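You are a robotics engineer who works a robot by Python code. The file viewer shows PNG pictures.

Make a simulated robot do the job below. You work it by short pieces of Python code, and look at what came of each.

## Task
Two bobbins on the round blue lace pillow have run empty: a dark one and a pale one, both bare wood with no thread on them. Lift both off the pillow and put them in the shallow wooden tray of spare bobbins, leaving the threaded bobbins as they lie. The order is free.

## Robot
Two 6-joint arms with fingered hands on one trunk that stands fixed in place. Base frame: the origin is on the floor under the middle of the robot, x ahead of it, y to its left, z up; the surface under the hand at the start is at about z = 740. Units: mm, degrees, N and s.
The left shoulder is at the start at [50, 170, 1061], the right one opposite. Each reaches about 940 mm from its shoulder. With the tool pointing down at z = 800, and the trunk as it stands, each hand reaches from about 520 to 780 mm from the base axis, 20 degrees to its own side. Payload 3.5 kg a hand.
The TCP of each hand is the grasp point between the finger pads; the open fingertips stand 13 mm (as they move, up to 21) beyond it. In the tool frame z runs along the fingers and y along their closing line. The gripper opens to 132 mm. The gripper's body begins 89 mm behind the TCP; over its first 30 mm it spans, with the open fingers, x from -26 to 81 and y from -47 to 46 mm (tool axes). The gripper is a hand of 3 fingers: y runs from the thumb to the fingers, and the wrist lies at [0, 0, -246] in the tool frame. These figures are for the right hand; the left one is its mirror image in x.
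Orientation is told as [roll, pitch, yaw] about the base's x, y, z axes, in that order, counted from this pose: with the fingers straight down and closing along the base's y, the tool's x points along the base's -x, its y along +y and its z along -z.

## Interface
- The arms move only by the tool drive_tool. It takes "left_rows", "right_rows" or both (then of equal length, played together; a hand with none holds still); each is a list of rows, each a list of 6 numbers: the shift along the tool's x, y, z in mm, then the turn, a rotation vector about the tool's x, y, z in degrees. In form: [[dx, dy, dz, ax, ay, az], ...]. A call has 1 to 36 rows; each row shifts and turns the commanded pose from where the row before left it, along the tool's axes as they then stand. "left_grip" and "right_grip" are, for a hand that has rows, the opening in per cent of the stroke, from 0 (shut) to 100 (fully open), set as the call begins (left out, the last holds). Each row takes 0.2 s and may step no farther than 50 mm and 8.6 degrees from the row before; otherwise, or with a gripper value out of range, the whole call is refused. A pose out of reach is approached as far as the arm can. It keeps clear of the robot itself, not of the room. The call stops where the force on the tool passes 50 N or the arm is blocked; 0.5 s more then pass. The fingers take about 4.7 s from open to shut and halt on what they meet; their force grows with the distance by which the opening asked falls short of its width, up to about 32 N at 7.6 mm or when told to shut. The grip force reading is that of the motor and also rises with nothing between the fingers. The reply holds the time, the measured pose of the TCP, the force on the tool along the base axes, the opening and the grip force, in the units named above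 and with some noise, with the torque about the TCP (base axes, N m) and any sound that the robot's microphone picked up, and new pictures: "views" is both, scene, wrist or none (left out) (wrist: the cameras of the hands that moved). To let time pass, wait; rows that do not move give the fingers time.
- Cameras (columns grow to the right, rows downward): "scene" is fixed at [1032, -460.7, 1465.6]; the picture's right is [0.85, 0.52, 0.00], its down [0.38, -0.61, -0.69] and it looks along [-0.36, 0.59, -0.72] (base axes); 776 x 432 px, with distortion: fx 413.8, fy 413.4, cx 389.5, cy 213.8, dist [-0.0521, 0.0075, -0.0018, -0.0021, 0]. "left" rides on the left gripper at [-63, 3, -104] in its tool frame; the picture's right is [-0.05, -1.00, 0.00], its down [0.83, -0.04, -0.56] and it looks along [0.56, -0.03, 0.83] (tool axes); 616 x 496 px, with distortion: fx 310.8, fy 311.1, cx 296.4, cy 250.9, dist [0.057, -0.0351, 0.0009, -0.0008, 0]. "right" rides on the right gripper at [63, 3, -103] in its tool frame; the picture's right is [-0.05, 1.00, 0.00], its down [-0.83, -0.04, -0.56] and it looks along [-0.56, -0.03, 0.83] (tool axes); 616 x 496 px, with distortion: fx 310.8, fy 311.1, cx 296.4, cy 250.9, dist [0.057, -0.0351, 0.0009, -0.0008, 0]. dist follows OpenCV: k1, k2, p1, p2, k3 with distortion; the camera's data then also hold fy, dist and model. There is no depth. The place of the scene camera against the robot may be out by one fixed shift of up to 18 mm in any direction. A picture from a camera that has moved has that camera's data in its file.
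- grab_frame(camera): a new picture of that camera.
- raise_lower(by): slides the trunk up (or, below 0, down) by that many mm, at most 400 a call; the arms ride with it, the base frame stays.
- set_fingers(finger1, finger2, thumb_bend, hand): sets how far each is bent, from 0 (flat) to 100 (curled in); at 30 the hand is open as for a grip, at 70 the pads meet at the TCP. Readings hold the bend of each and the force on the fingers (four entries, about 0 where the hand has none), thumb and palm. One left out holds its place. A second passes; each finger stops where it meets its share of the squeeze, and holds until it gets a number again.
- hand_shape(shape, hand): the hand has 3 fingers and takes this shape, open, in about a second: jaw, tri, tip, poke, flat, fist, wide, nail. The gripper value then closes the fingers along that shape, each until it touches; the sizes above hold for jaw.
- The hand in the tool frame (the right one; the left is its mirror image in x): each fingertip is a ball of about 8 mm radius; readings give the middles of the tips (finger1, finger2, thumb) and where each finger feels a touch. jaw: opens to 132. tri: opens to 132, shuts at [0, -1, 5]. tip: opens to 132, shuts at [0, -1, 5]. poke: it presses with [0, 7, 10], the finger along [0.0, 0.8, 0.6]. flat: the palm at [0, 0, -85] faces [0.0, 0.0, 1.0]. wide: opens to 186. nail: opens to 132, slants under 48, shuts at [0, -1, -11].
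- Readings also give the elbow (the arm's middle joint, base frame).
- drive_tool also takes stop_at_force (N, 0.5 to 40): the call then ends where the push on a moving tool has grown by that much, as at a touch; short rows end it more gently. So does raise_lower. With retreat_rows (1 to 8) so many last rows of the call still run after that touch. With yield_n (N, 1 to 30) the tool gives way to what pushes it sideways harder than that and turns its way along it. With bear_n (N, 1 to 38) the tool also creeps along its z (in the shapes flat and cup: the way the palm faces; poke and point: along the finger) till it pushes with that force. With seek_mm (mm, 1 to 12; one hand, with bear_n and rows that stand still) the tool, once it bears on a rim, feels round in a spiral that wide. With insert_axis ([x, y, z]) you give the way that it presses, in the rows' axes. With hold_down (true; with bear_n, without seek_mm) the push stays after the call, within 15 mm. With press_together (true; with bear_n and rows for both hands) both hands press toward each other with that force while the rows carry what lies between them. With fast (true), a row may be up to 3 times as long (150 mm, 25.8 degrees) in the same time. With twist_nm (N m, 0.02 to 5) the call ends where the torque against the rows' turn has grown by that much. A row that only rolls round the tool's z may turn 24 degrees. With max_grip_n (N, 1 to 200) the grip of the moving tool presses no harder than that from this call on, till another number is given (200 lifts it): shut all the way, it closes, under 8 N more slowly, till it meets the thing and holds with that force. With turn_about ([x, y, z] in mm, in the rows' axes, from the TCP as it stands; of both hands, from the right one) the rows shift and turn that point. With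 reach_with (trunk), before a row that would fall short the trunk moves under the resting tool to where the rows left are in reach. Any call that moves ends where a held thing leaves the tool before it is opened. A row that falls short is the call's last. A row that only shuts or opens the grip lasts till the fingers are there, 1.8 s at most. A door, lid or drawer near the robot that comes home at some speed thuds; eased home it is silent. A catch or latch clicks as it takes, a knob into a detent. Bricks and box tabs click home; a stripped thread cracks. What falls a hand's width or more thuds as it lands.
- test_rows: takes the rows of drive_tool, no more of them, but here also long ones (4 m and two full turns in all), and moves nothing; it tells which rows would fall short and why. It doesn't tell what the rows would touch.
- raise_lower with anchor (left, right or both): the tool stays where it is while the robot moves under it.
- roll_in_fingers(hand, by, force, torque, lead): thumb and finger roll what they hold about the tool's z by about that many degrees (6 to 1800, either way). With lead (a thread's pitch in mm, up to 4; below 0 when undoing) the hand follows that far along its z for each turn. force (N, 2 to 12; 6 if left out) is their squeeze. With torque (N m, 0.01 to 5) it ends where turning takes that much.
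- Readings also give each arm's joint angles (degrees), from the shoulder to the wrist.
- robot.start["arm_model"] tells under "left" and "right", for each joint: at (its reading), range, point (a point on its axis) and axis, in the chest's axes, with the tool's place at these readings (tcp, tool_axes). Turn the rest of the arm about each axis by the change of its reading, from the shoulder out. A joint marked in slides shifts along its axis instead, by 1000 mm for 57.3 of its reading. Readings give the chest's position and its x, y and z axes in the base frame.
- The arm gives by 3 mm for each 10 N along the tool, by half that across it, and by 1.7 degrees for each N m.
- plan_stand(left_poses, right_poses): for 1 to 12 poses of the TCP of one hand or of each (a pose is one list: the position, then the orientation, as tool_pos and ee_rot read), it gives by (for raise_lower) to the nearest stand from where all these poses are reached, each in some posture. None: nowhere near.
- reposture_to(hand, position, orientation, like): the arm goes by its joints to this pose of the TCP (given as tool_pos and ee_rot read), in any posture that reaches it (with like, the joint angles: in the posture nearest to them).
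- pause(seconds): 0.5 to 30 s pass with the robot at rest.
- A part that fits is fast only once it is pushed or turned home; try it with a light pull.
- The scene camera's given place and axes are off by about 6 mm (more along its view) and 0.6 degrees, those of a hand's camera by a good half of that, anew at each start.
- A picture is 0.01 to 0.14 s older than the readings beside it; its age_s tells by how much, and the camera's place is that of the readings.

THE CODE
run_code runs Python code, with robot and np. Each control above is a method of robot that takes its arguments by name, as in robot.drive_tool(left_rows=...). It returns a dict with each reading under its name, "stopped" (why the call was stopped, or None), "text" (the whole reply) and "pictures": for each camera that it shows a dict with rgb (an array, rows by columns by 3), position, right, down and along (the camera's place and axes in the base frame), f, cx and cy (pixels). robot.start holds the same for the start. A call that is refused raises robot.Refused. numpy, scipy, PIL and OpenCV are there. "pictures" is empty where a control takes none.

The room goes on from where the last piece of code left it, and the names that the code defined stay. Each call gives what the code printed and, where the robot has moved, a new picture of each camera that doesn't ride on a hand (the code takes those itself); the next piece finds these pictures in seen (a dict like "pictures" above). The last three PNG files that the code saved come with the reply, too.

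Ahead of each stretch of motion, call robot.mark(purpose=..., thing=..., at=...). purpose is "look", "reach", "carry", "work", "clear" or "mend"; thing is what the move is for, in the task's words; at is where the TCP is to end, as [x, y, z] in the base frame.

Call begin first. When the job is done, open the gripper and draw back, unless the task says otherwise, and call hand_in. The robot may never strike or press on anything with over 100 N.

Request:
begin()

```text
The code runs in /workdir/runs/start0.
time_s: 0.0
left_tool_pos: [428.2, 373.8, 1009.2]
left_ee_rot: [0.0, 0.0, -0.1]
left_ft_force: [0.3, -0.5, -0.1]
left_moment: [-0.01, -0.03, -0.01]
left_finger_gap: 131.5
left_gripper_force: 0.0
left_shape: jaw
left_bend: [30.0, 30.0, 30.0]
left_finger forces: [0.1, 0.2, 0.0, 0.0, 0.1, 0.0]
left_fingertips: [[-11.4, 73.9, 4.7], [12.0, 73.4, 4.8], [-0.4, -75.2, 3.9]]
left_joint angles: [28.3, 114.5, 0.0, 2.9, 0.0, -114.5, 61.7]
left_elbow: [348.8, 328.6, 1215.8]
right_tool_pos: [661.9, -104.4, 1018.6]
right_ee_rot: [0.0, 0.2, 0.0]
right_ft_force: [0.0, 0.6, -0.5]
right_moment: [-0.01, 0.03, -0.01]
right_finger_gap: 131.8
right_gripper_force: 0.1
right_shape: jaw
right_bend: [30.0, 30.0, 30.0]
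right_finger forces: [0.0, 0.0, 0.1, 0.0, 0.1, 0.0]
right_fingertips: [[11.8, 73.7, 5.1], [-12.2, 73.4, 4.8], [-0.7, -75.6, 5.0]]
right_joint angles: [-6.2, 108.5, 0.0, 13.1, 0.0, -108.5, -83.8]
right_elbow: [567.4, -113.1, 1233.5]
trunk travel left (down, up): [-546.0, 164.0]
chest position: [1.0, 0.3, 1058.5]
chest axes: [[1.0, -0.0002, -0.0009], [0.0002, 1.0, -0.0003], [0.0009, 0.0003, 1.0]]
at 0 s; pictures: scene
```

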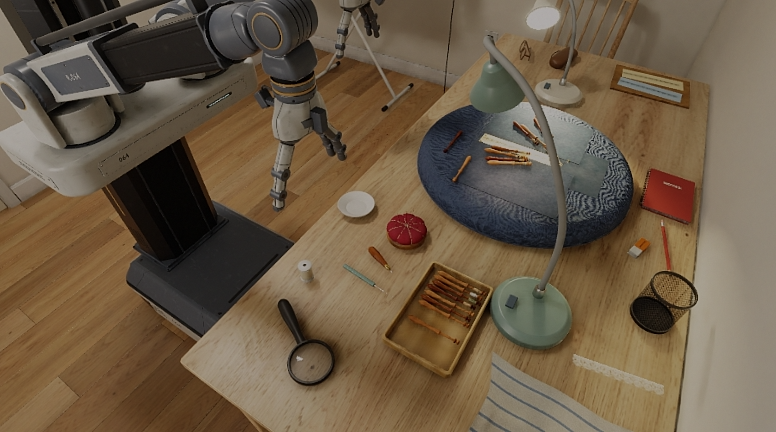

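```python
from PIL import Image
import cv2
print(robot.start.keys())
print(robot.start['arm_model'])
sc=robot.grab_frame(camera='scene')['pictures']['scene']
print({k:v for k,v in sc.items() if k!='rgb'})
im=Image.fromarray(sc['rgb'])
im.crop((400,60,660,270)).resize((1300,1050),Image.LANCZOS).save('a.png')
r=robot.grab_frame(camera='right')['pictures']['right']
print({k:v for k,v in r.items() if k!='rgb'})
Image.fromarray(r['rgb']).resize((1232,992),Image.LANCZOS).save('b.png')
l=robot.grab_frame(camera='left')['pictures']['left']
Image.fromarray(l['rgb']).resize((1232,992),Image.LANCZOS).save('c.png')
```

```text
dict_keys(['stopped', 'text', 'time_s', 'left_tool_pos', 'left_ee_rot', 'left_ft_force', 'left_moment', 'left_finger_gap', 'left_gripper_force', 'left_shape', 'left_bend', 'left_finger forces', 'left_fingertips', 'left_joint angles', 'left_elbow', 'right_tool_pos', 'right_ee_rot', 'right_ft_force', 'right_moment', 'right_finger_gap', 'right_gripper_force', 'right_shape', 'right_bend', 'right_finger forces', 'right_fingertips', 'right_joint angles', 'right_elbow', 'trunk travel left (down, up)', 'chest position', 'chest axes', 'pictures', 'arm_model'])
{'left': {'at': [28.28, 114.49, 0.0, 2.95, 0.0, -114.49, 61.71], 'range': [[-107.0, 107.0], [38.0, 138.0], [0.0, 0.0], [0.0, 16.0], [-164.0, 164.0], [-115.0, 115.0], [-172.0, 172.0]], 'point': [[49.2, 169.7, -129.1], [49.0, 169.6, 0.9], [289.3, 298.9, 125.5], [346.6, 329.7, 155.2], [346.6, 329.7, 155.2], [426.7, 372.8, 196.7], [426.7, 372.9, 131.7]], 'axis': [[-0.0009, -0.0003, 1.0], [0.4738, -0.8806, 0.0001], [0.0, 0.0, 0.0], [0.801, 0.431, 0.4154], [-0.801, -0.431, -0.4154], [0.4738, -0.8806, 0.0001], [-0.0009, -0.0004, 1.0]], 'slides': [False, False, False, True, False, False, False], 'tcp': [426.9, 372.9, -49.6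], 'tool_axes': [[-1.0, 0.0002, -0.0009], [0.0002, 1.0, 0.0004], [0.0009, 0.0004, -1.0]]}, 'right': {'at': [-6.19, 108.47, 0.0, 13.07, 0.0, -108.48, -83.8], 'range': [[-107.0, 107.0], [38.0, 138.0], [0.0, 0.0], [0.0, 16.0], [-164.0, 164.0], [-115.0, 115.0], [-172.0, 172.0]], 'point': [[49.2, -170.3, -129.3], [49.0, -170.4, 0.7], [331.8, -139.7, 96.1], [565.7, -114.4, 174.9], [565.7, -114.4, 174.9], [659.9, -104.2, 206.7], [660.0, -104.2, 141.7]], 'axis': [[0.0009, 0.0003, -1.0], [0.1078, -0.9942, -0.0002], [0.0, 0.0, 0.0], [0.9427, 0.1021, 0.3178], [0.9427, 0.1021, 0.3178], [0.1078, -0.9942, -0.0002], [0.0009, 0.0003, -1.0]], 'slides': [False, False, False, True, False, False, False], 'tcp': [660.2, -104.1, -39.7], 'tool_axes': [[-1.0, 0.0002, -0.0009], [0.0002, 1.0, 0.0003], [0.0009, 0.0003, -1.0]]}}
{'position': array([1032. , -460.7, 1465.6]), 'right': array([0.8526, 0.5226, 0.    ]), 'down': array([ 0.3764, -0.6141, -0.6937]), 'along': array([-0.3625,  0.5915, -0.7202]), 'f': 413.8, 'cx': 389.5, 'cy': 213.8, 'fy': 413.4, 'dist': array([-0.0521,  0.0075, -0.0018, -0.0021,  0.    ]), 'model': 'radial', 'age_s': 0.032}
{'position': array([ 599.3, -100. , 1121.6]), 'right': array([ 0.0522,  0.9986, -0.    ]), 'down': array([ 0.8303, -0.0433,  0.5556]), 'along': array([ 0.5548, -0.029 , -0.8314]), 'f': 310.8, 'cx': 296.4, 'cy': 250.9, 'fy': 311.1, 'dist': array([ 0.057 , -0.0351,  0.0009, -0.0008,  0.    ]), 'model': 'radial', 'age_s': 0.021}
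at 0 s; pictures: a.png, b.png, c.png
```

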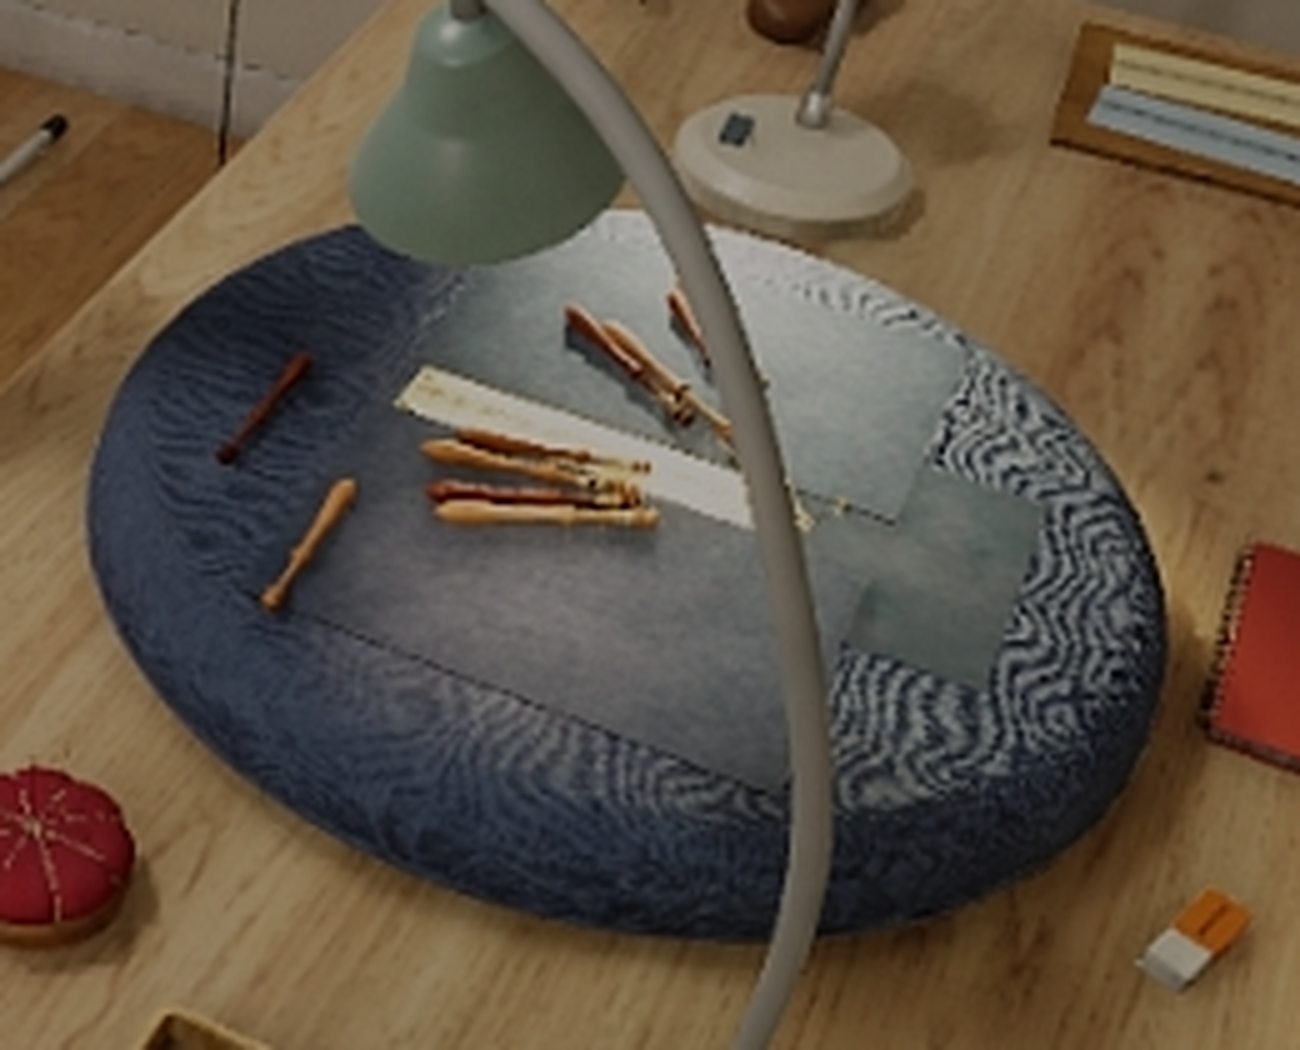

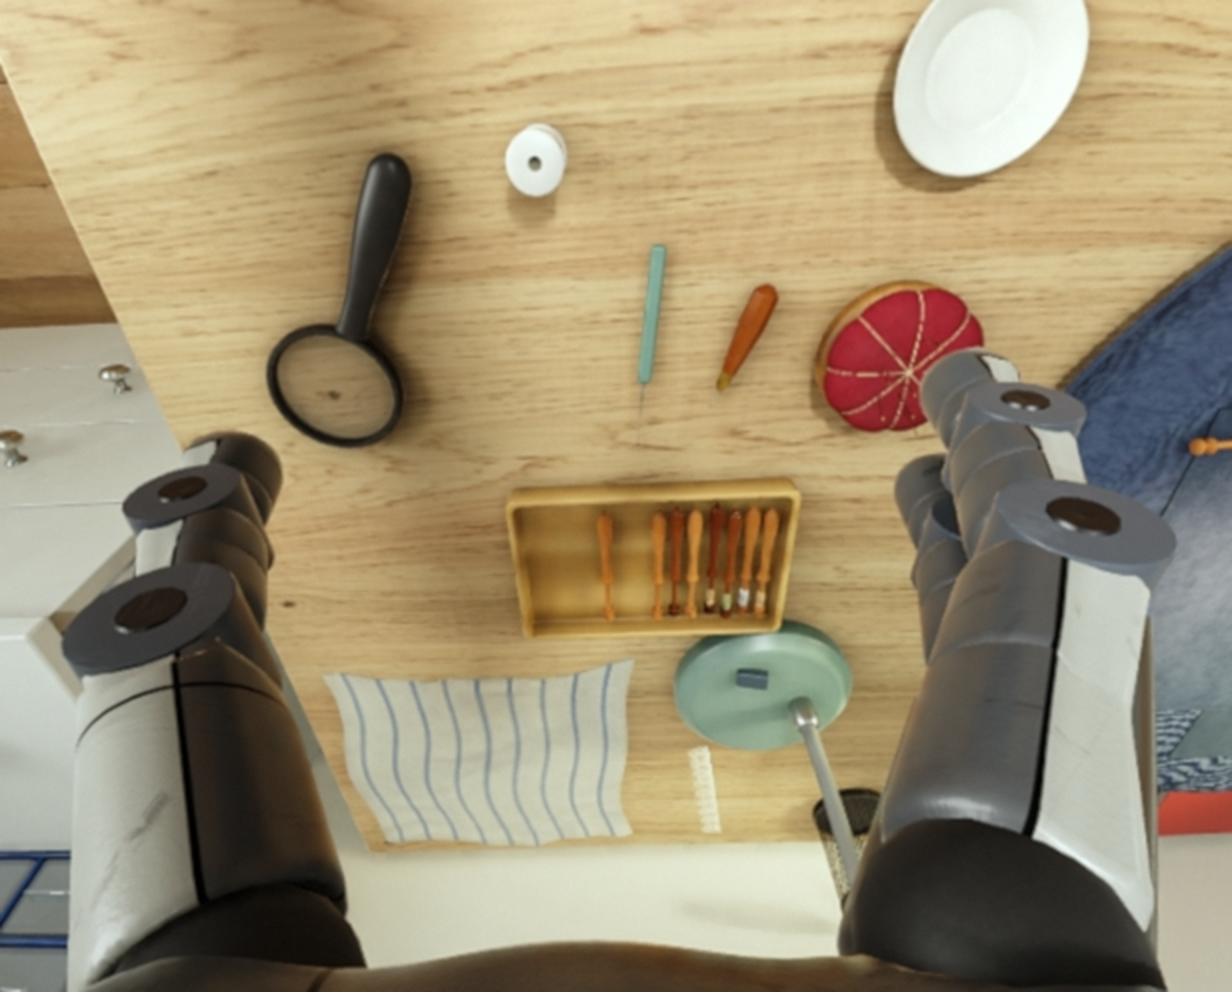

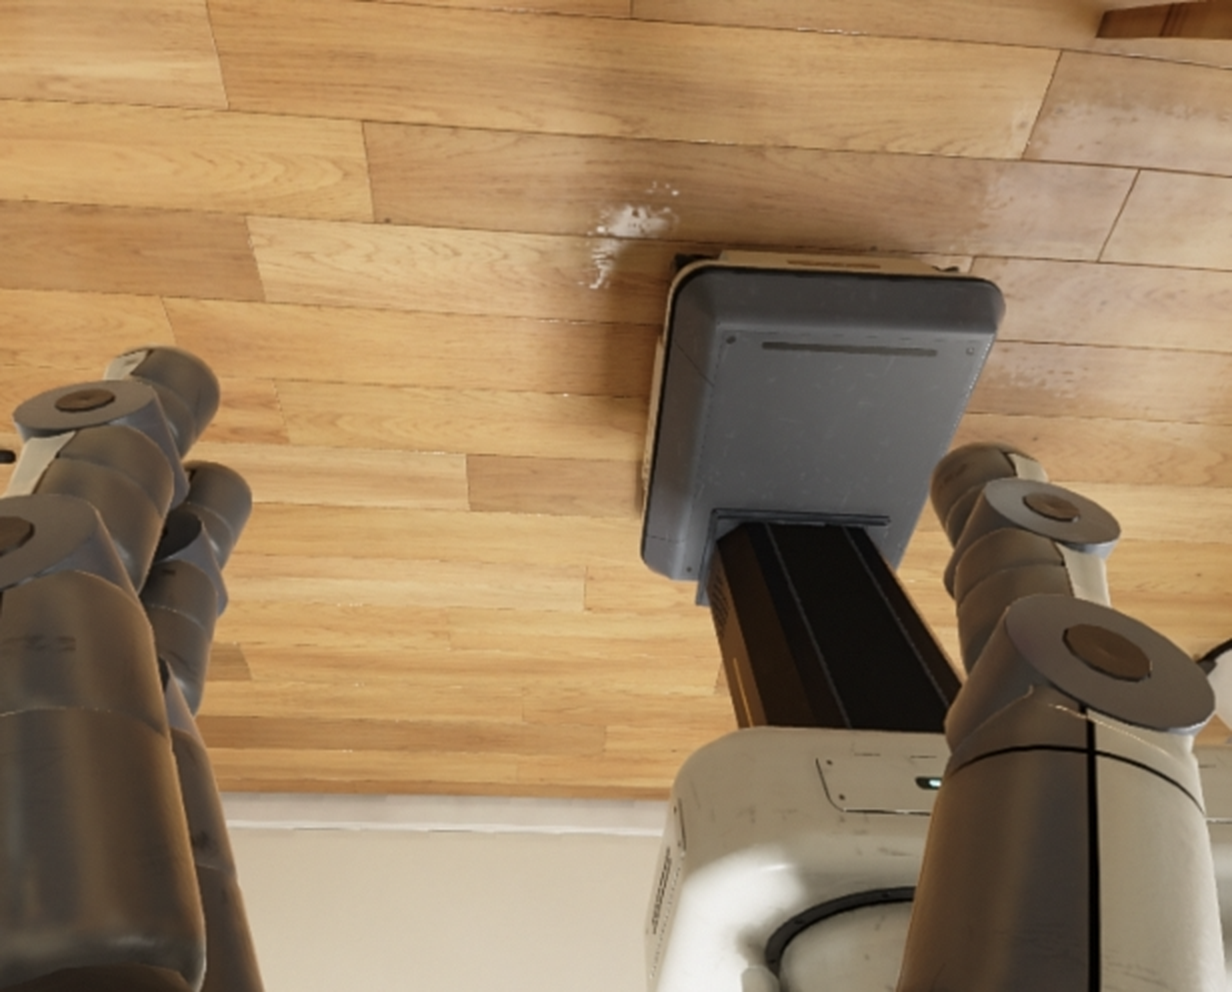

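```python
def K(c): return np.array([[c['f'],0,c['cx']],[0,c['fy'],c['cy']],[0,0,1.]])
def ray(c,u,v):
    p=cv2.undistortPoints(np.array([[[u,v]]],float),K(c),np.array(c['dist'],float))[0,0]
    d=p[0]*np.array(c['right'])+p[1]*np.array(c['down'])+np.array(c['along'])
    return np.array(c['position'],float),d/np.linalg.norm(d)
def onz(c,u,v,z):
    o,d=ray(c,u,v); return o+d*(z-o[2])/d[2]
def tri(*obs):
    A=np.zeros((3,3));b=np.zeros(3);R=[]
    for c,u,v in obs:
        o,d=ray(c,u,v);M=np.eye(3)-np.outer(d,d);A+=M;b+=M@o;R.append((o,M))
    p=np.linalg.solve(A,b)
    return p.round(1),[round(float(np.linalg.norm(M@(p-o))),1) for o,M in R]
def proj(c,P):
    P=np.atleast_2d(np.array(P,float))-c['position']
    Q=np.stack([P@c['right'],P@c['down'],P@c['along']],1)
    return cv2.projectPoints(Q,np.zeros(3),np.zeros(3),K(c),np.array(c['dist'],float))[0][:,0]
def crop(c,box,s,name,grid=10):
    from PIL import ImageDraw
    im=Image.fromarray(c['rgb']).crop(box).resize(((box[2]-box[0])*s,(box[3]-box[1])*s),Image.BICUBIC)
    d=ImageDraw.Draw(im)
    if grid:
        for u in range((box[0]//grid+1)*grid,box[2],grid):
            x=(u-box[0]+.5)*s; d.line([x,0,x,8],fill='yellow'); d.text((x+2,8),str(u),fill='yellow')
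        for v in range((box[1]//grid+1)*grid,box[3],grid):
            y=(v-box[1]+.5)*s; d.line([0,y,8,y],fill='yellow'); d.text((10,y-5),str(v),fill='yellow')
    im.save(name)
def avg(cam,n=6):
    ps=[robot.grab_frame(camera=cam)['pictures'][cam] for i in range(n)]
    c=dict(ps[0]); c['rgb']=np.mean([p['rgb'] for p in ps],0).round().astype(np.uint8)
    for k in ['position','right','down','along']: c[k]=np.mean([p[k] for p in ps],0)
    return c
sc=avg('scene'); r0=avg('right')
crop(sc,(370,245,510,390),8,'a.png')
crop(r0,(240,220,440,390),6,'b.png')
crop(sc,(430,110,550,200),10,'c.png')
```

```text
at 0 s; pictures: a.png, b.png, c.png
```

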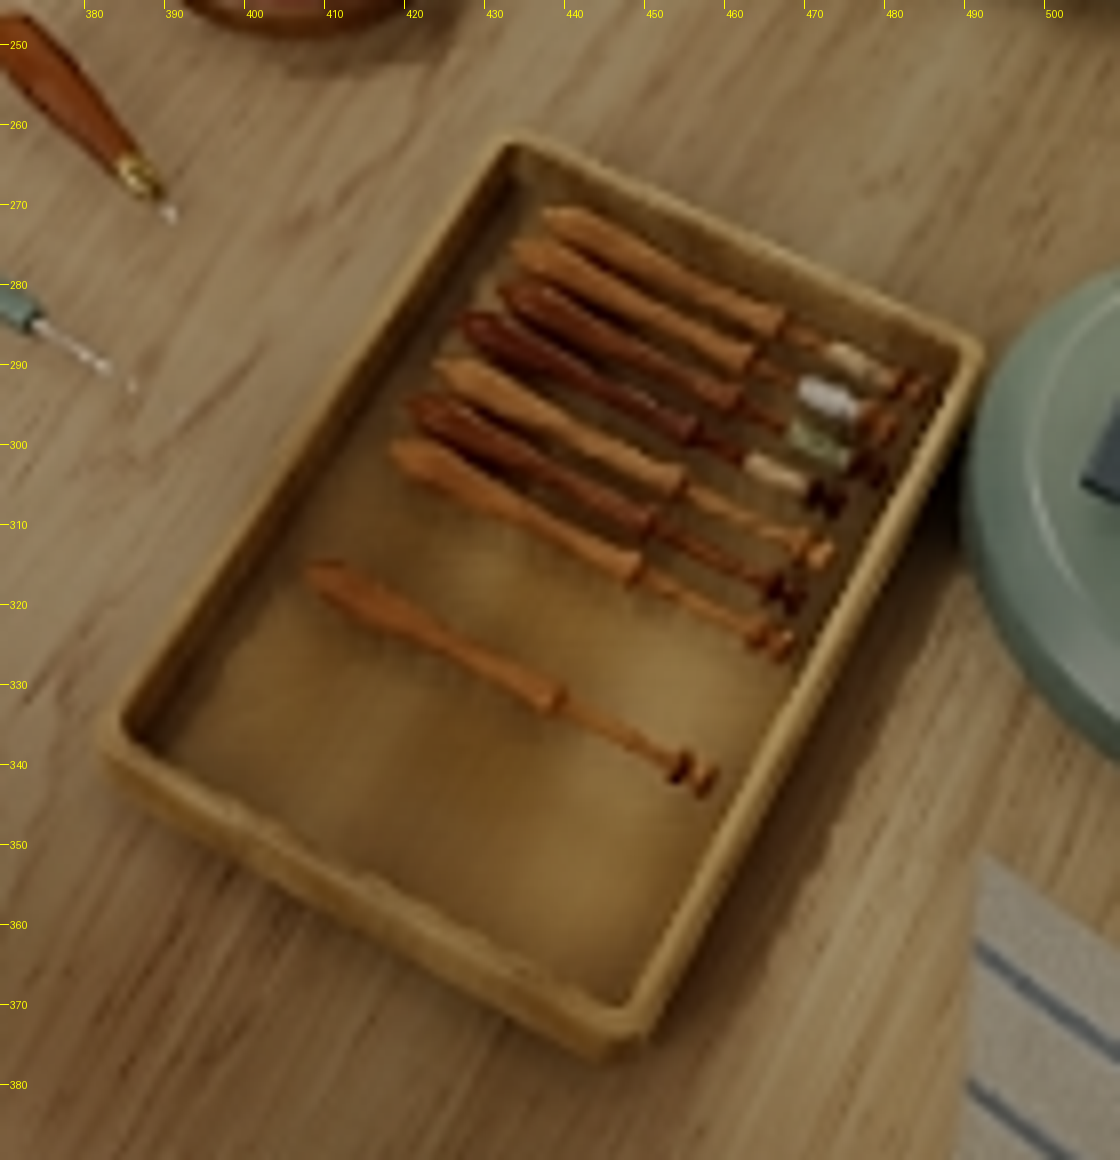

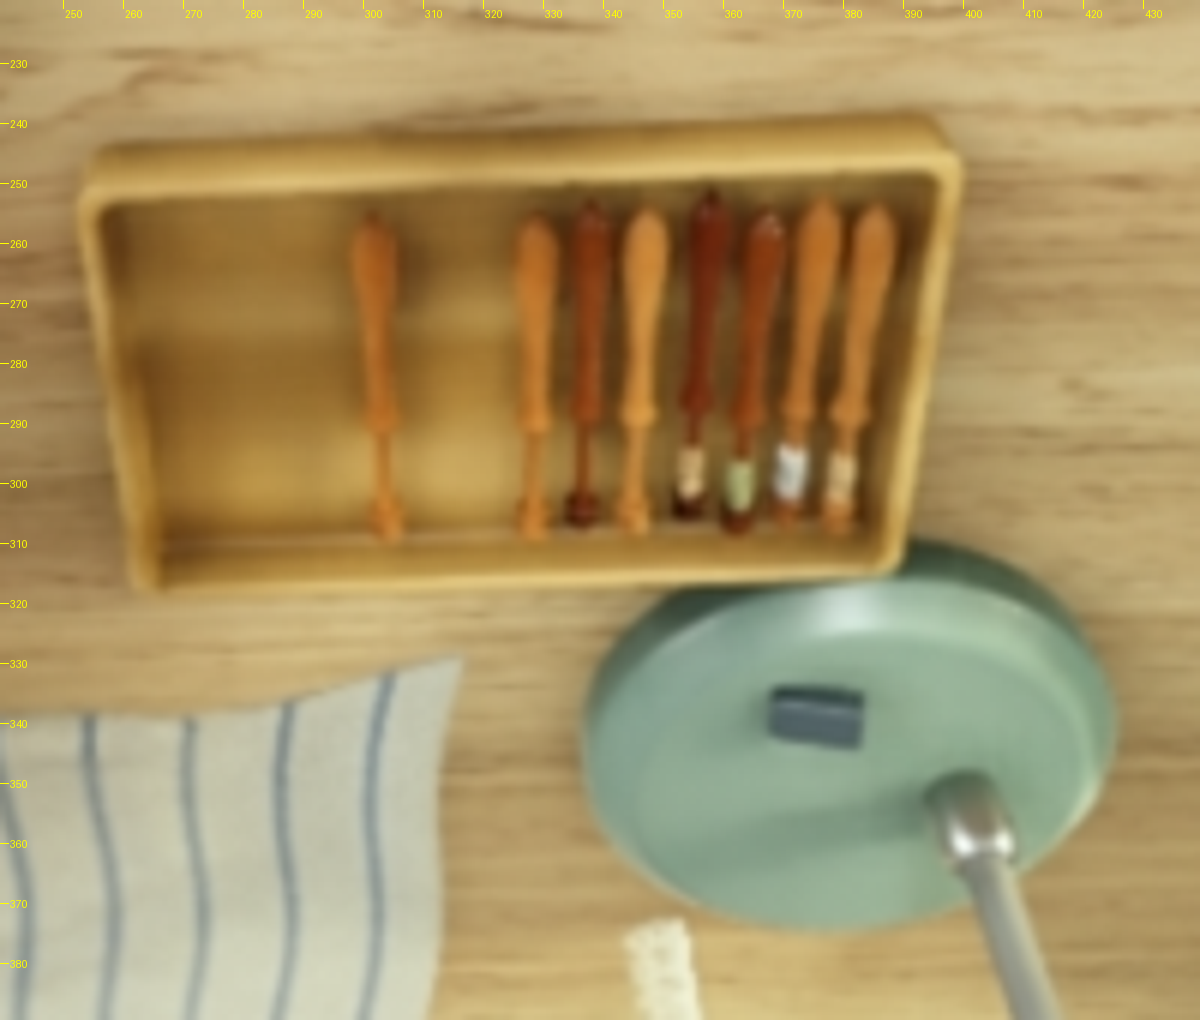

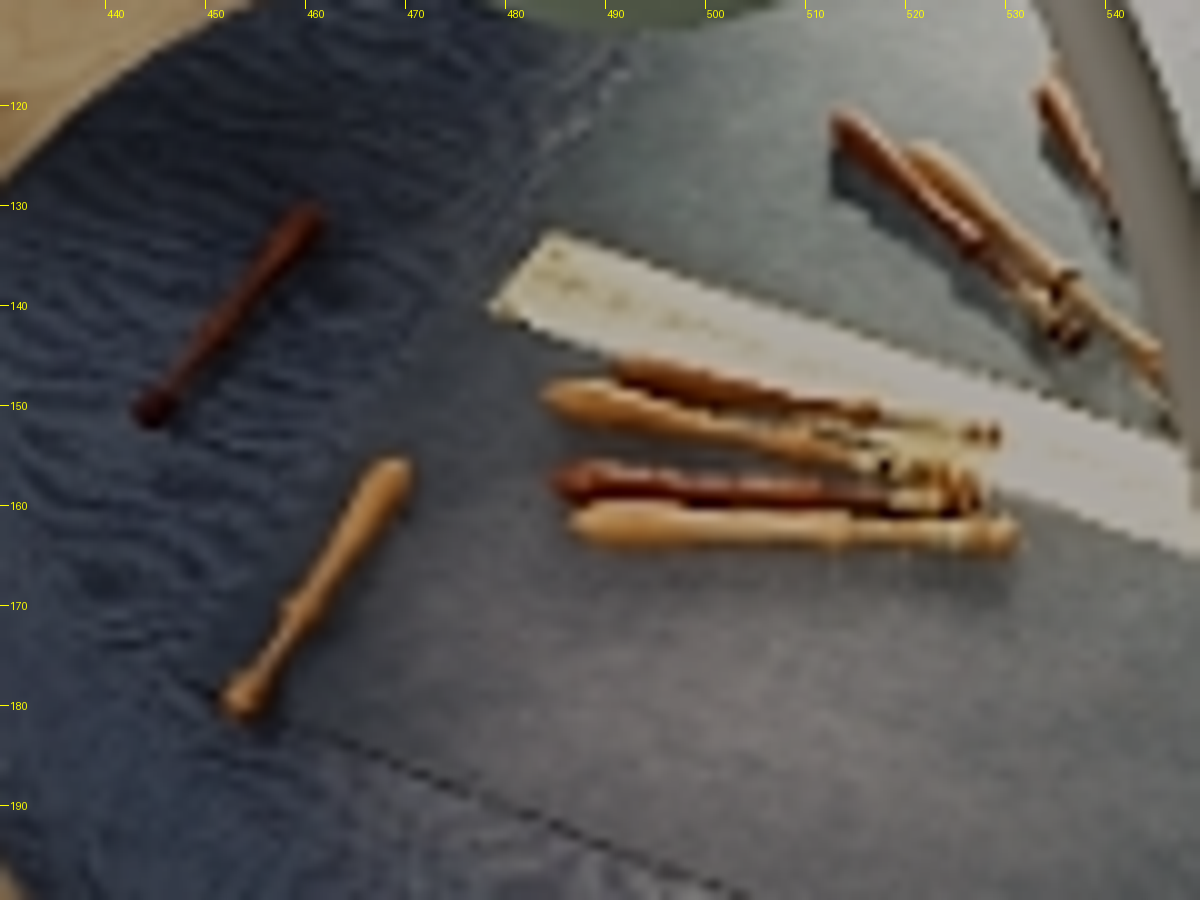

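```python
pairs={'tray nearL':((433.5,261.5),(397.5,246.5)),'tray farL':((491,288),(388,314.5)),'tray farR':((448.5,373),(263,317)),'tray nearR':((383,335.5),(254.5,252)),
'bob butt':((407.5,315.5),(301.5,255)),'bob head':((458.5,342.5),(304,309)),'spool':((304,264.5),(267,81)),'cushion':((406.5,225),(454,186.5)),
'pale head':((453,179.5),(597,223)),'switch':((512,300.5),(375.5,339.5)),'awl':((387,267),(361.5,191)),'hooktail':((344.5,265),(329,123)),'tablecorner':((181,360),(0,25))}
for k,(a,b) in pairs.items(): print(k,tri((sc,*a),(r0,*b)), onz(sc,*a,740).round(),onz(r0,*b,740).round())
for z in (780,800,820):
    print(z,[onz(sc,*p,z).round() for p in [(453,180.5),(469.5,155.5),(444,151.5),(461,130)]])
for z in (1000,1050,1100,1150,1200):
    print(z,[onz(sc,*p,z).round() for p in [(470,97),(524,92),(497,95),(490,40)]])
crop(sc,(440,0,620,320),4,'a.png',20)
```

```text
tray nearL (array([834.3,  28.1, 775.8]), [6.7, 6.7]) [825.  62. 740.] [854.  34. 740.]
tray farL (array([962.1,  29.9, 774. ]), [6.7, 6.7]) [960.  62. 740.] [992.  35. 740.]
tray farR (array([ 963.6, -166.4,  768.4]), [7.1, 7.1]) [ 964. -147.  740.] [ 987. -178.  740.]
tray nearR (array([ 832.6, -165. ,  774.7]), [4.4, 4.4]) [ 825. -146.  740.] [ 853. -175.  740.]
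bob butt (array([ 847.8, -101.8,  764.9]), [4.7, 4.7]) [843. -84. 740.] [ 862. -106.  740.]
bob head (array([ 954.5, -101.7,  762.3]), [5.6, 5.6]) [954. -84. 740.] [ 972. -107.  740.]
spool (array([ 628.1, -127.2,  805.8]), [0.5, 0.5]) [588. -93. 740.] [ 634. -133.  740.]
cushion (array([744.1,  72.2, 795.8]), [6.2, 6.2]) [721. 125. 740.] [765.  94. 740.]
pale head (array([781.3, 222. , 827. ]), [9.5, 9.5]) [744. 331. 740.] [829. 299. 740.]
switch (array([1008. ,   13.8,  784.9]), [8.7, 8.7]) [1009.   56.  740.] [1053.   19.  740.]
awl (array([755.4, -25.4, 766.7]), [4.0, 4.0]) [746.  -4. 740.] [765. -24. 740.]
hooktail (array([675.8, -66. , 765.8]), [3.4, 3.4]) [664. -48. 740.] [679. -67. 740.]
tablecorner (array([ 564.2, -381.9,  764.4]), [11.1, 11.1]) [ 536. -384.  740.] [ 571. -391.  740.]
780 [array([762., 284., 780.]), array([756., 399., 780.]), array([690., 378., 780.]), array([687., 495., 780.])]
800 [array([770., 262., 800.]), array([764., 374., 800.]), array([700., 354., 800.]), array([698., 467., 800.])]
820 [array([778., 240., 820.]), array([772., 348., 820.]), array([710., 329., 820.]), array([708., 439., 820.])]
1000 [array([ 763.,  312., 1000.]), array([ 856.,  396., 1000.]), array([ 810.,  352., 1000.]), array([ 690.,  613., 1000.])]
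1050 [array([ 792.,  229., 1050.]), array([ 875.,  304., 1050.]), array([ 834.,  264., 1050.]), array([ 727.,  498., 1050.])]
1100 [array([ 821.,  146., 1100.]), array([ 894.,  212., 1100.]), array([ 858.,  177., 1100.]), array([ 763.,  382., 1100.])]
1150 [array([ 850.,   63., 1150.]), array([ 913.,  120., 1150.]), array([ 881.,   90., 1150.]), array([ 800.,  267., 1150.])]
1200 [array([ 879.,  -20., 1200.]), array([ 932.,   28., 1200.]), array([ 905.,    3., 1200.]), array([ 837.,  152., 1200.])]
at 0 s; pictures: a.png
```

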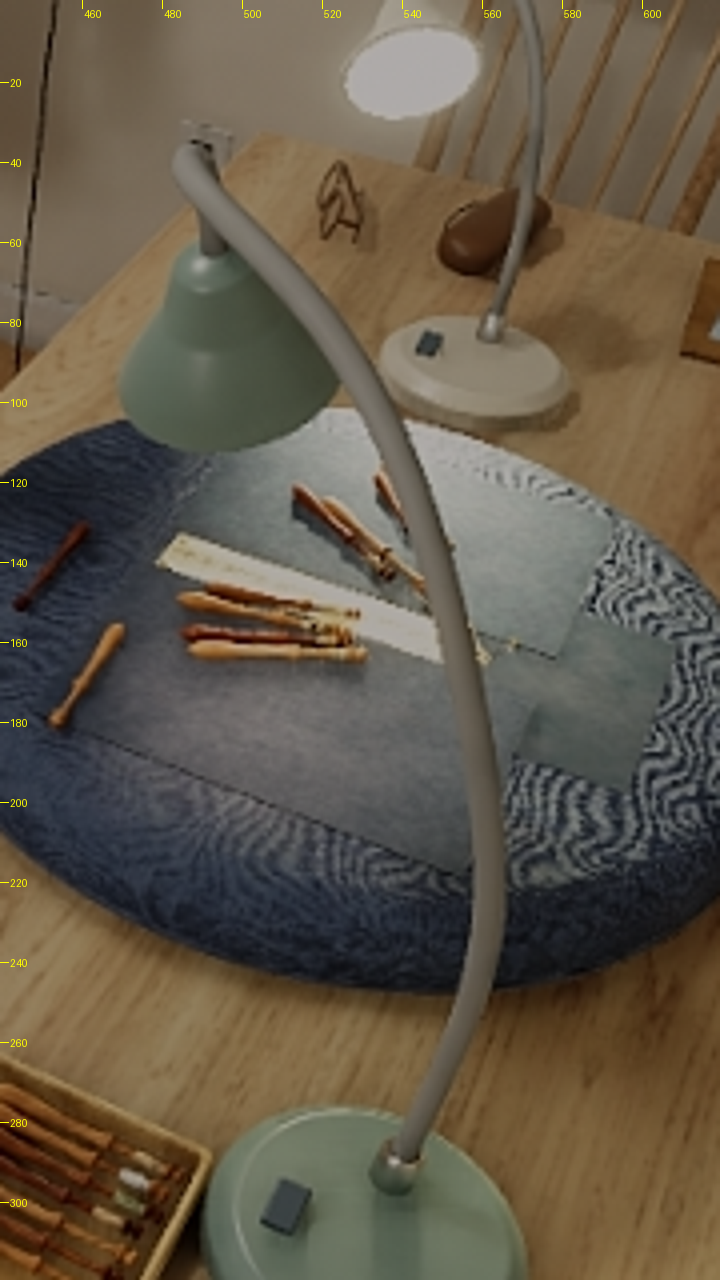

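```python
def ortho(c,z,x0,x1,y0,y1,res=1.):
    xs=np.arange(x1,x0,-res); ys=np.arange(y1,y0,-res)
    X,Y=np.meshgrid(xs,ys,indexing='ij')
    P=np.stack([X.ravel(),Y.ravel(),np.full(X.size,z)],1)-c['position']
    a=P@c['right'];b=P@c['down'];w=P@c['along'];a=a/w;b=b/w
    k1,k2,p1,p2,_=c['dist'];r2=a*a+b*b;g=1+k1*r2+k2*r2*r2
    u=c['f']*(a*g+2*p1*a*b+p2*(r2+2*a*a))+c['cx'];v=c['fy']*(b*g+p1*(r2+2*b*b)+2*p2*a*b)+c['cy']
    bad=(w<=0)|(r2>2.2);u[bad]=-10
    return cv2.remap(c['rgb'],u.reshape(X.shape).astype(np.float32),v.reshape(X.shape).astype(np.float32),cv2.INTER_CUBIC)
A=ortho(sc,740,520,1320,-420,280);B=ortho(r0,740,520,1320,-420,280)
Image.fromarray(np.hstack([np.clip(A*1.5,0,255).astype(np.uint8),B])).save('a.png')
crop(sc,(460,20,570,130),10,'b.png')
crop(r0,(380,330,470,470),8,'c.png')
```

```text
at 0 s; pictures: a.png, b.png, c.png
```

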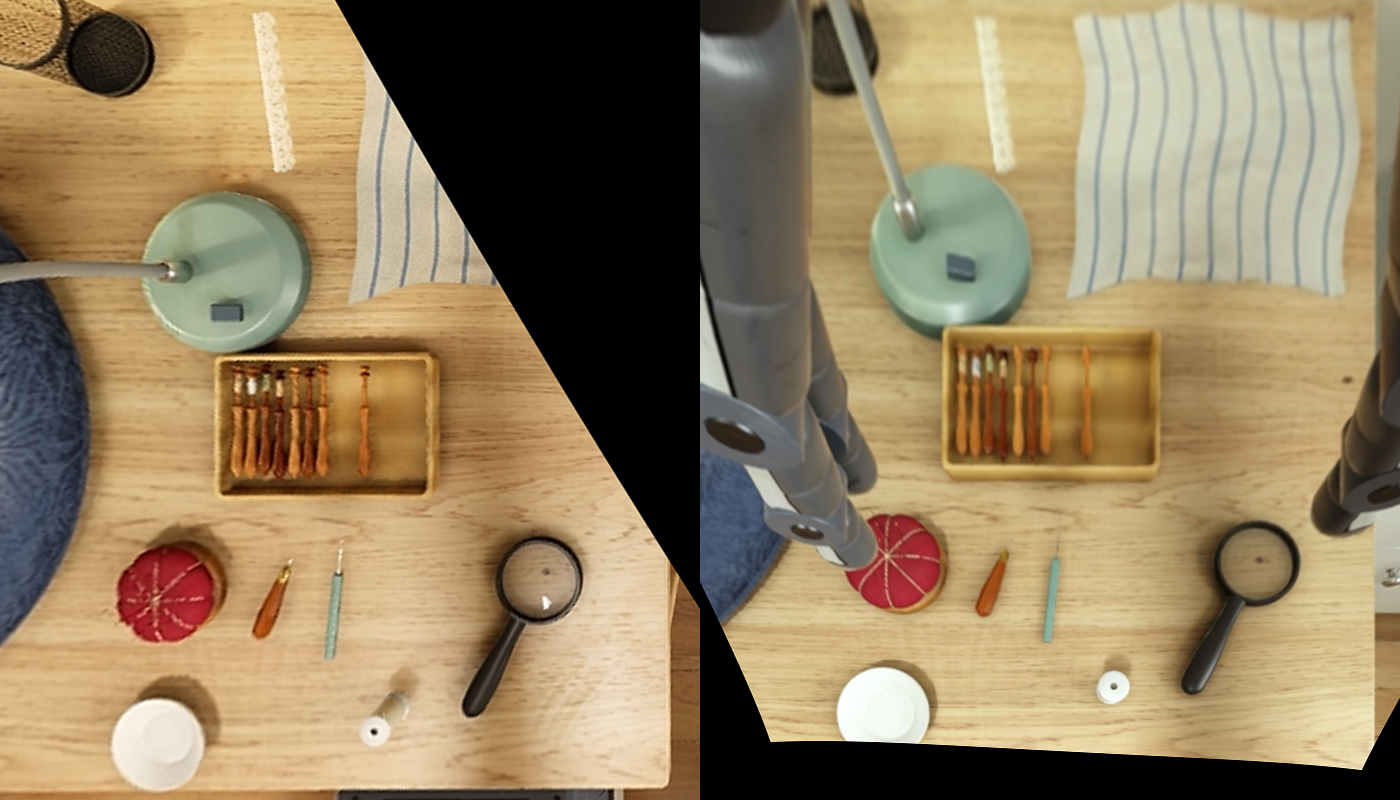

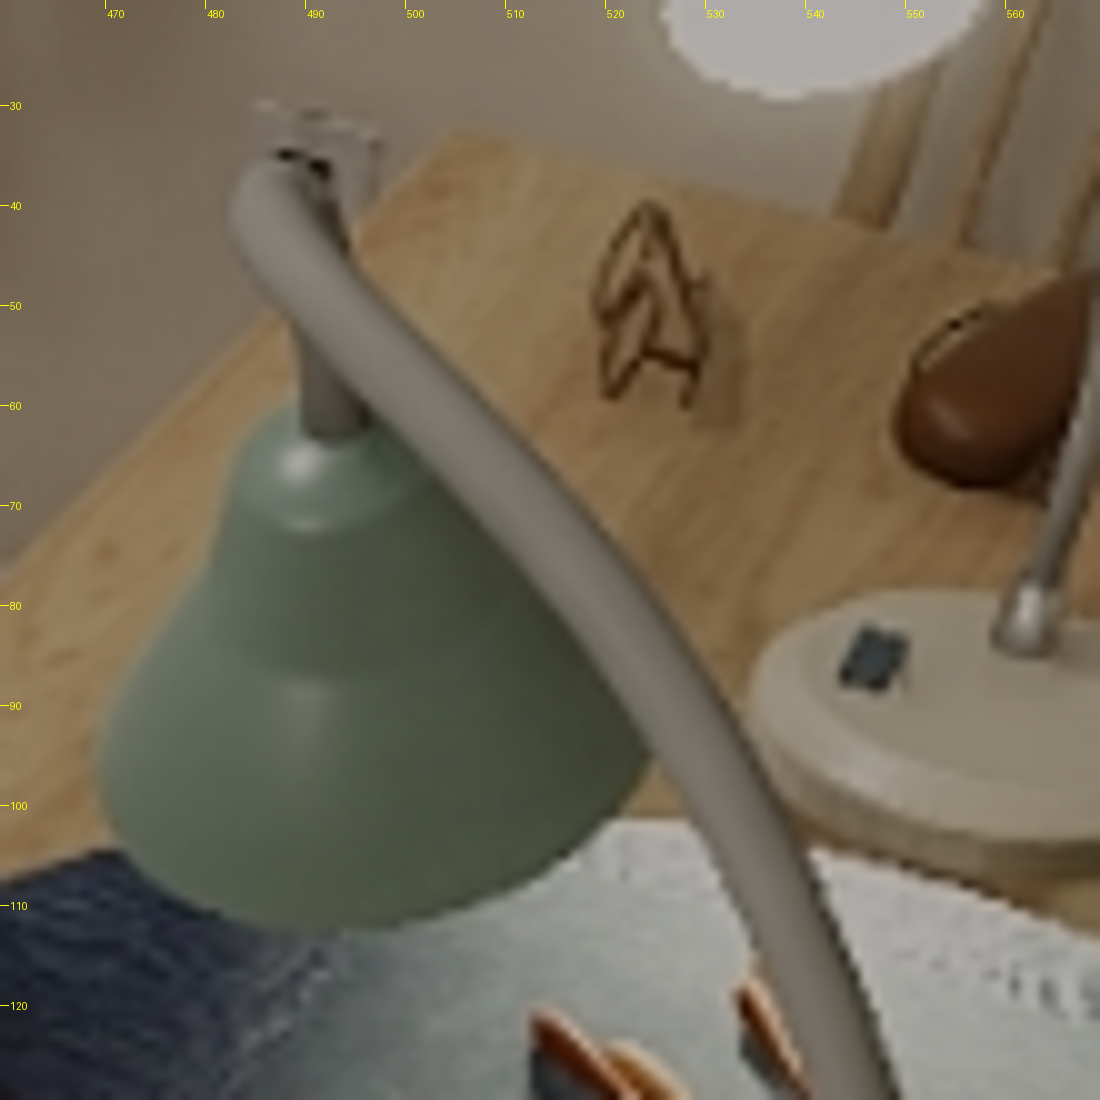

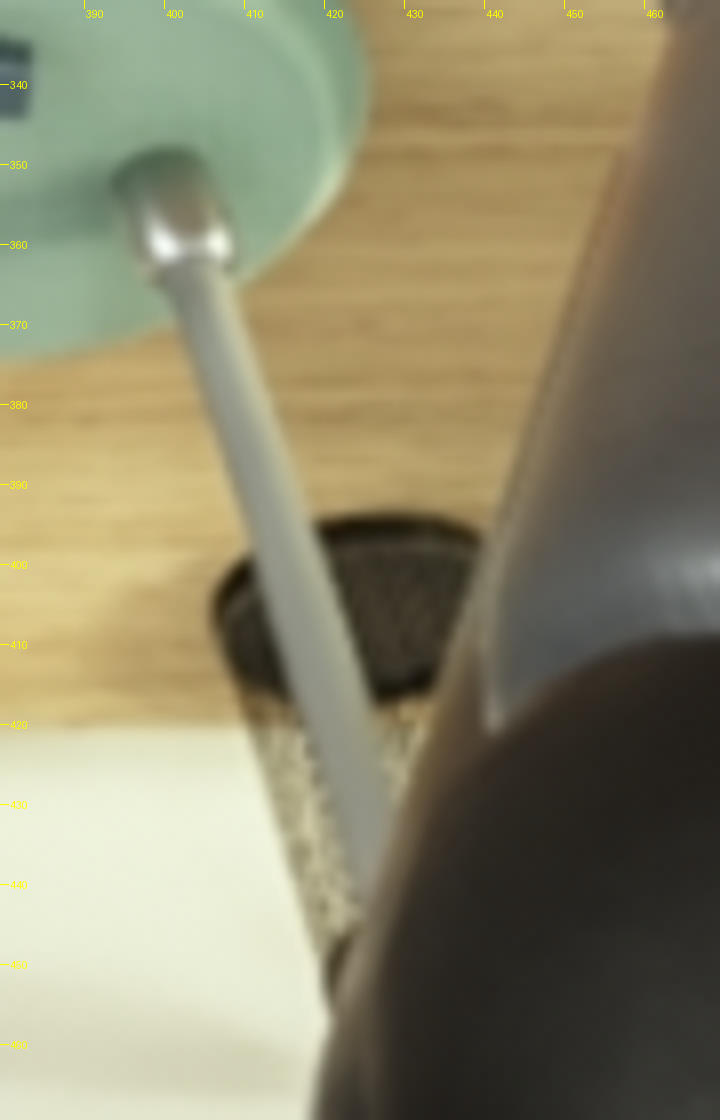

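```python
from scipy.optimize import least_squares
from scipy.spatial.transform import Rotation as Rot, Slerp
def hp(I):
    g=np.log(cv2.cvtColor(I,cv2.COLOR_RGB2GRAY).astype(np.float32)+5)
    return cv2.GaussianBlur(g,(0,0),1.2)-cv2.GaussianBlur(g,(0,0),7)
a=hp(A);b=hp(B)
M=[]
for i in range(60,730,25):
    for j in range(100,660,25):
        h=22
        t=a[i-h:i+h,j-h:j+h]
        if (A[i-h-10:i+h+10,j-h-10:j+h+10].sum(2)==0).any(): continue
        if t.std()>0.06: continue
        i0=i-h-35;j0=j-h-10
        s=b[i0:i+h+15,j0:j+h+35]
        res=cv2.matchTemplate(s,t,cv2.TM_CCOEFF_NORMED);_,m,_,(x,y)=cv2.minMaxLoc(res)
        if m>0.7: M.append((i,j,i0+y+h,j0+x+h,m))
M.append((170,285,170,305,1));M.append((13,263,18,285,1));M.append((572,547,560,560,1))
print(len(M))
O=[(proj(sc,[1320-i,280-j,740])[0],proj(r0,[1320-k,280-l_,740])[0]) for i,j,k,l_,m in M]
def adj(c,t,w):
    R=Rot.from_rotvec(np.radians(w)).as_matrix();d=dict(c);d['position']=c['position']+t
    for k in ['right','down','along']: d[k]=R@c[k]
    return d
def f(p):
    s=adj(sc,p[:3],p[3:6]);r=adj(r0,p[6:9],p[9:12]);z=p[12]
    e=[(onz(s,*u,z)-onz(r,*v,z))[:2]/1.0 for u,v in O]
    e=np.concatenate(e); e=np.sign(e)*np.sqrt(2*np.log1p(e*e/2))
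    return np.concatenate([e,p[:3]/11,p[3:6]/.5,p[6:9]/3,p[9:12]/.3,[(z-740)/6]])
sol=least_squares(f,np.r_[np.zeros(12),740.]); 
def f2(p):
    s=adj(sc,p[:3],p[3:6]);r=adj(r0,p[6:9],p[9:12]);z=p[12]
    e=np.concatenate([(onz(s,*u,z)-onz(r,*v,z))[:2]/3.0 for u,v in O])
    return np.concatenate([e,p[:3]/11,p[3:6]/.5,p[6:9]/3,p[9:12]/.3,[(z-740)/6]])
sol=least_squares(f,least_squares(f2,np.r_[np.zeros(12),740.]).x); p=sol.x
print(p.round(2), np.median(np.abs(sol.fun[:-13])))
SC=adj(sc,p[:3],p[3:6]);R0=adj(r0,p[6:9],p[9:12]);PS=p.copy()
for k,(a_,b_) in pairs.items(): print(k,tri((SC,*a_),(R0,*b_)))
for z in (800,810,820):
    print(z,[onz(SC,*q,z).round() for q in [(453,180.5),(469.5,155.5),(444,151.5),(461,130)]])
print('neck base',tri((SC,540,287.5),(R0,403.5,362.5)))
for q in [(551,266),(560,244),(562.5,220),(561,200),(557,180)]:
    best=min([(tri((SC,*q),(R0,403.5+(v-362.5)*(426-403.5)/(432-362.5),v)),v) for v in np.arange(362,470,1.)],key=lambda t:t[0][1][0]); print(q,best)
for z in (1000,1050,1100,1150,1200):
    print(z,[onz(SC,*q,z).round() for q in [(469.5,97),(524,92),(497,93),(487,40)]])
```

```text
139
[-5.2300e+00 -5.7100e+00 -1.8560e+01  1.2000e-01 -4.7000e-01 -4.2000e-01
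  3.9000e-01  4.2000e-01  3.1000e-01 -1.0000e-02 -3.0000e-01  2.2000e-01
  7.4428e+02] 0.3545712122793385
tray nearL (array([841.2,  27.9, 763.4]), [0.2, 0.2])
tray farL (array([968.5,  27.9, 765.7]), [0.8, 0.8])
tray farR (array([ 969.8, -170.5,  762.7]), [1.5, 1.5])
tray nearR (array([ 839.8, -168.9,  765.3]), [0.6, 0.6])
bob butt (array([ 855. , -104.7,  754.6]), [0.1, 0.1])
bob head (array([ 961. , -105.1,  755.4]), [0.5, 0.5])
spool (array([ 631.9, -128.9,  786. ]), [0.0, 0.0])
cushion (array([750. ,  75.1, 779.3]), [0.2, 0.2])
pale head (array([786.5, 225.3, 814.1]), [0.9, 0.9])
switch (array([1013.9,   11.2,  777.8]), [1.0, 1.0])
awl (array([762. , -25.3, 750.9]), [0.7, 0.7])
hooktail (array([680.8, -65.7, 746. ]), [0.8, 0.8])
tablecorner (array([ 569.7, -385.9,  754.7]), [7.3, 7.3])
800 [array([782., 239., 800.]), array([778., 347., 800.]), array([716., 328., 800.]), array([714., 438., 800.])]
810 [array([786., 228., 810.]), array([782., 335., 810.]), array([721., 316., 810.]), array([719., 424., 810.])]
820 [array([790., 217., 820.]), array([786., 322., 820.]), array([725., 303., 820.]), array([724., 410., 820.])]
neck base (array([1050.8,   55.5,  794.6]), [0.3, 0.3])
(551, 266) ((array([1051.5,   55.2,  862.8]), [0.1, 0.1]), np.float64(403.0))
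(560, 244) ((array([1049.1,   53.7,  923.9]), [0.0, 0.0]), np.float64(448.0))
(562.5, 220) ((array([1036.6,   55.8,  960.1]), [10.1, 10.1]), np.float64(469.0))
(561, 200) ((array([1021.1,   58.6,  977.5]), [23.9, 23.9]), np.float64(469.0))
(557, 180) ((array([1002.3,   58.7,  995.9]), [36.6, 36.6]), np.float64(469.0))
1000 [array([ 777.,  277., 1000.]), array([ 867.,  359., 1000.]), array([ 820.,  324., 1000.]), array([ 703.,  562., 1000.])]
1050 [array([ 805.,  194., 1050.]), array([ 885.,  267., 1050.]), array([ 843.,  235., 1050.]), array([ 740.,  447., 1050.])]
1100 [array([ 833.,  111., 1100.]), array([ 903.,  174., 1100.]), array([ 866.,  147., 1100.]), array([ 776.,  332., 1100.])]
1150 [array([ 861.,   27., 1150.]), array([ 921.,   82., 1150.]), array([ 889.,   58., 1150.]), array([ 812.,  217., 1150.])]
1200 [array([ 889.,  -56., 1200.]), array([ 939.,  -10., 1200.]), array([ 912.,  -30., 1200.]), array([ 848.,  102., 1200.])]
at 0 s; pictures: none, as the robot has not moved
```

```python
RB=np.diag([-1.,1,-1])
def Rof(rpy): return Rot.from_euler('xyz',rpy,degrees=True).as_matrix()@RB
def rpy_of(R): return Rot.from_matrix(R@RB).as_euler('xyz',degrees=True)
def pose(st,h): return np.array(st[h+'_tool_pos'],float),Rof(st[h+'_ee_rot'])
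def rows_of(poses):
    out=[]
    for (p0,Ra),(p1,Rb) in zip(poses[:-1],poses[1:]):
        out.append([float(x) for x in np.r_[Ra.T@(p1-p0),np.degrees(Rot.from_matrix(Ra.T@Rb).as_rotvec())]])
    return out
def line(a,b,n,ease=True):
    s=np.linspace(0,1,n+1)
    if ease: s=0.5*s+0.5*(3*s**2-2*s**3)
    sl=Slerp([0,1],Rot.from_matrix([a[1],b[1]]))
    return [(a[0]+(b[0]-a[0])*t,sl(min(t,1)).as_matrix()) for t in s]
def show(st,h='left'):
    print('stopped',st['stopped'],'t',st['time_s'])
    for k in st:
        if k.startswith(h+'_') or k=='chest position' or 'sound' in k: print(' ',k,st[k])
st=robot.start
Lg=(np.array([630.,385,945]),Rof([0,0,-90])); Rg=(np.array([560.,-330,1020]),Rof([0,-33,54]))
LR=rows_of(line(pose(st,'left'),Lg,15)); RR=rows_of(line(pose(st,'right'),Rg,15))
print(np.abs(LR).max(0),np.abs(RR).max(0))
print(robot.test_rows(left_rows=LR,right_rows=RR)['text'])
for P in ([875,-135,780,0,-48,-10],[875,-135,780,0,-52,0],[875,-85,780,0,-44,0],[785,295,820,0,-12,-90],[722,385,820,0,0,-90]):
    print(P,robot.plan_stand(left_poses=[P])['text'])
```

```text
[13.98612535 13.95331146  5.34524444  0.          0.          7.48500741] [15.39214041 15.04564108  7.22953003  1.28622808  2.55428888  4.37022812]
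every row is in reach
left fingertips at the last pose, as now bent (base frame): [[704.0, 373.0, 941.0], [704.0, 397.0, 941.0], [555.0, 385.0, 942.0]]
right fingertips at the last pose, as now bent (base frame): [[495.0, -292.0, 1010.0], [507.0, -275.0, 1023.0], [621.0, -372.0, 1017.0]]
[875, -135, 780, 0, -48, -10] by: None
[875, -135, 780, 0, -52, 0] by: None
[875, -85, 780, 0, -44, 0] by: None
[785, 295, 820, 0, -12, -90] by: None
[722, 385, 820, 0, 0, -90] by: None
at 0 s; pictures: scene
```

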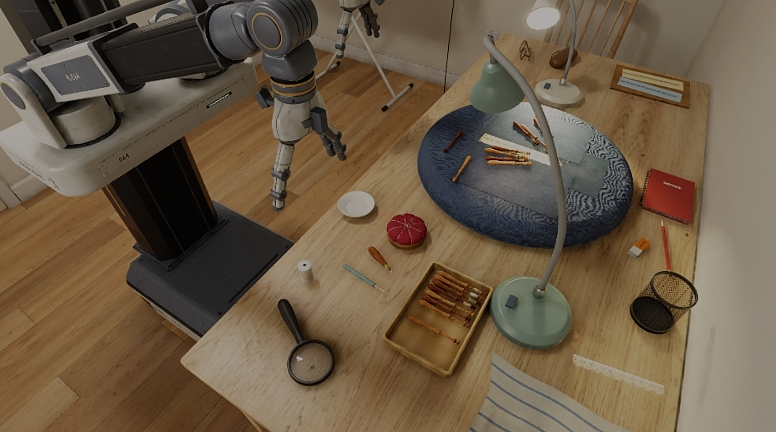

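```python
def Rz_b(z,b):
    z=np.array(z,float);z/=np.linalg.norm(z);x=np.array(b,float);x=x-z*(x@z);x/=np.linalg.norm(x);return np.stack([x,np.cross(z,x),z],1)
def zdir(t,az): t,az=np.radians([t,az]); return np.array([np.sin(t)*np.cos(az),np.sin(t)*np.sin(az),-np.cos(t)])
SH={'left':np.array([50,170,1060.]),'right':np.array([50,-170,1060.])}
def test(h,P,R,st_=None):
    t=robot.test_rows(**{h+'_rows':rows_of([pose(st_ or st,h),(np.array(P,float),R)])})
    w=np.array(P)-246*R[:,2]
    return round(float(np.linalg.norm(w-SH[h]))),t['text'].split('fingertips')[0][:400]
for t in (0,3,6,9): print('dark',t,test('left',[722,385,820],Rz_b(zdir(t,18),[0,1,0])))
for t in (10,13,16,19): print('pale',t,test('left',[785,295,820],Rz_b(zdir(t,10),[0,1,0])))
for t in (44,48,52,56): print('tray',t,test('left',[875,-135,780],Rz_b(zdir(t,-20),[-1,0,0])))
for t in (30,34,38): print('trayR',t,test('right',[875,-135,780],Rz_b(zdir(t,2),[-1,0,0])))
```

```text
dark 0 (706, 'left hand would fall short: row 1 (row 1: joint 3 at its end (1 is at the shoulder); short by 10.0 mm and 2.0 degrees; no clear posture reaches the last pose from here; it does with the tool turned by [0.0, -15.0, 0.0] degrees about the base axes; with reach_with the robot looks for a place from which the rows are in reach)\nleft ')
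dark 3 (693, 'every row is in reach\nleft ')
dark 6 (680, 'every row is in reach\nleft ')
dark 9 (667, 'every row is in reach\nleft ')
pale 10 (703, 'left hand would fall short: row 1 (row 1: joint 3 at its end (1 is at the shoulder); short by 7.0 mm and 1.0 degrees; no clear posture reaches the last pose from here; it does with the tool turned by [0.0, -15.0, 0.0] degrees about the base axes; with reach_with the robot looks for a place from which the rows are in reach)\nleft ')
pale 13 (690, 'every row is in reach\nleft ')
pale 16 (678, 'every row is in reach\nleft ')
pale 19 (666, 'every row is in reach\nleft ')
tray 44 (716, 'left hand would fall short: row 1 (row 1: the arm would meet the other arm; short by 151.0 mm and 9.0 degrees; no clear posture reaches the last pose from here; with reach_with the robot looks for a place from which the rows are in reach)\nleft ')
tray 48 (706, 'left hand would fall short: row 1 (row 1: the arm would meet the other arm; short by 139.0 mm and 9.0 degrees; no clear posture reaches the last pose from here; with reach_with the robot looks for a place from which the rows are in reach)\nleft ')
tray 52 (698, 'left hand would fall short: row 1 (row 1: the arm would meet the other arm; short by 126.0 mm and 9.0 degrees; no clear posture reaches the last pose from here; with reach_with the robot looks for a place from which the rows are in reach)\nleft ')
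tray 56 (690, 'every row is in reach\nleft ')
trayR 30 (706, 'right hand would fall short: row 1 (row 1: joint 3 at its end (1 is at the shoulder); short by 20.0 mm and 2.0 degrees; no clear posture reaches the last pose from here; it does with the tool turned by [0.0, -30.0, -1.0] degrees about the base axes; with reach_with the robot looks for a place from which the rows are in reach)\nright ')
trayR 34 (692, 'every row is in reach\nright ')
trayR 38 (680, 'every row is in reach\nright ')
at 0 s; pictures: scene
```

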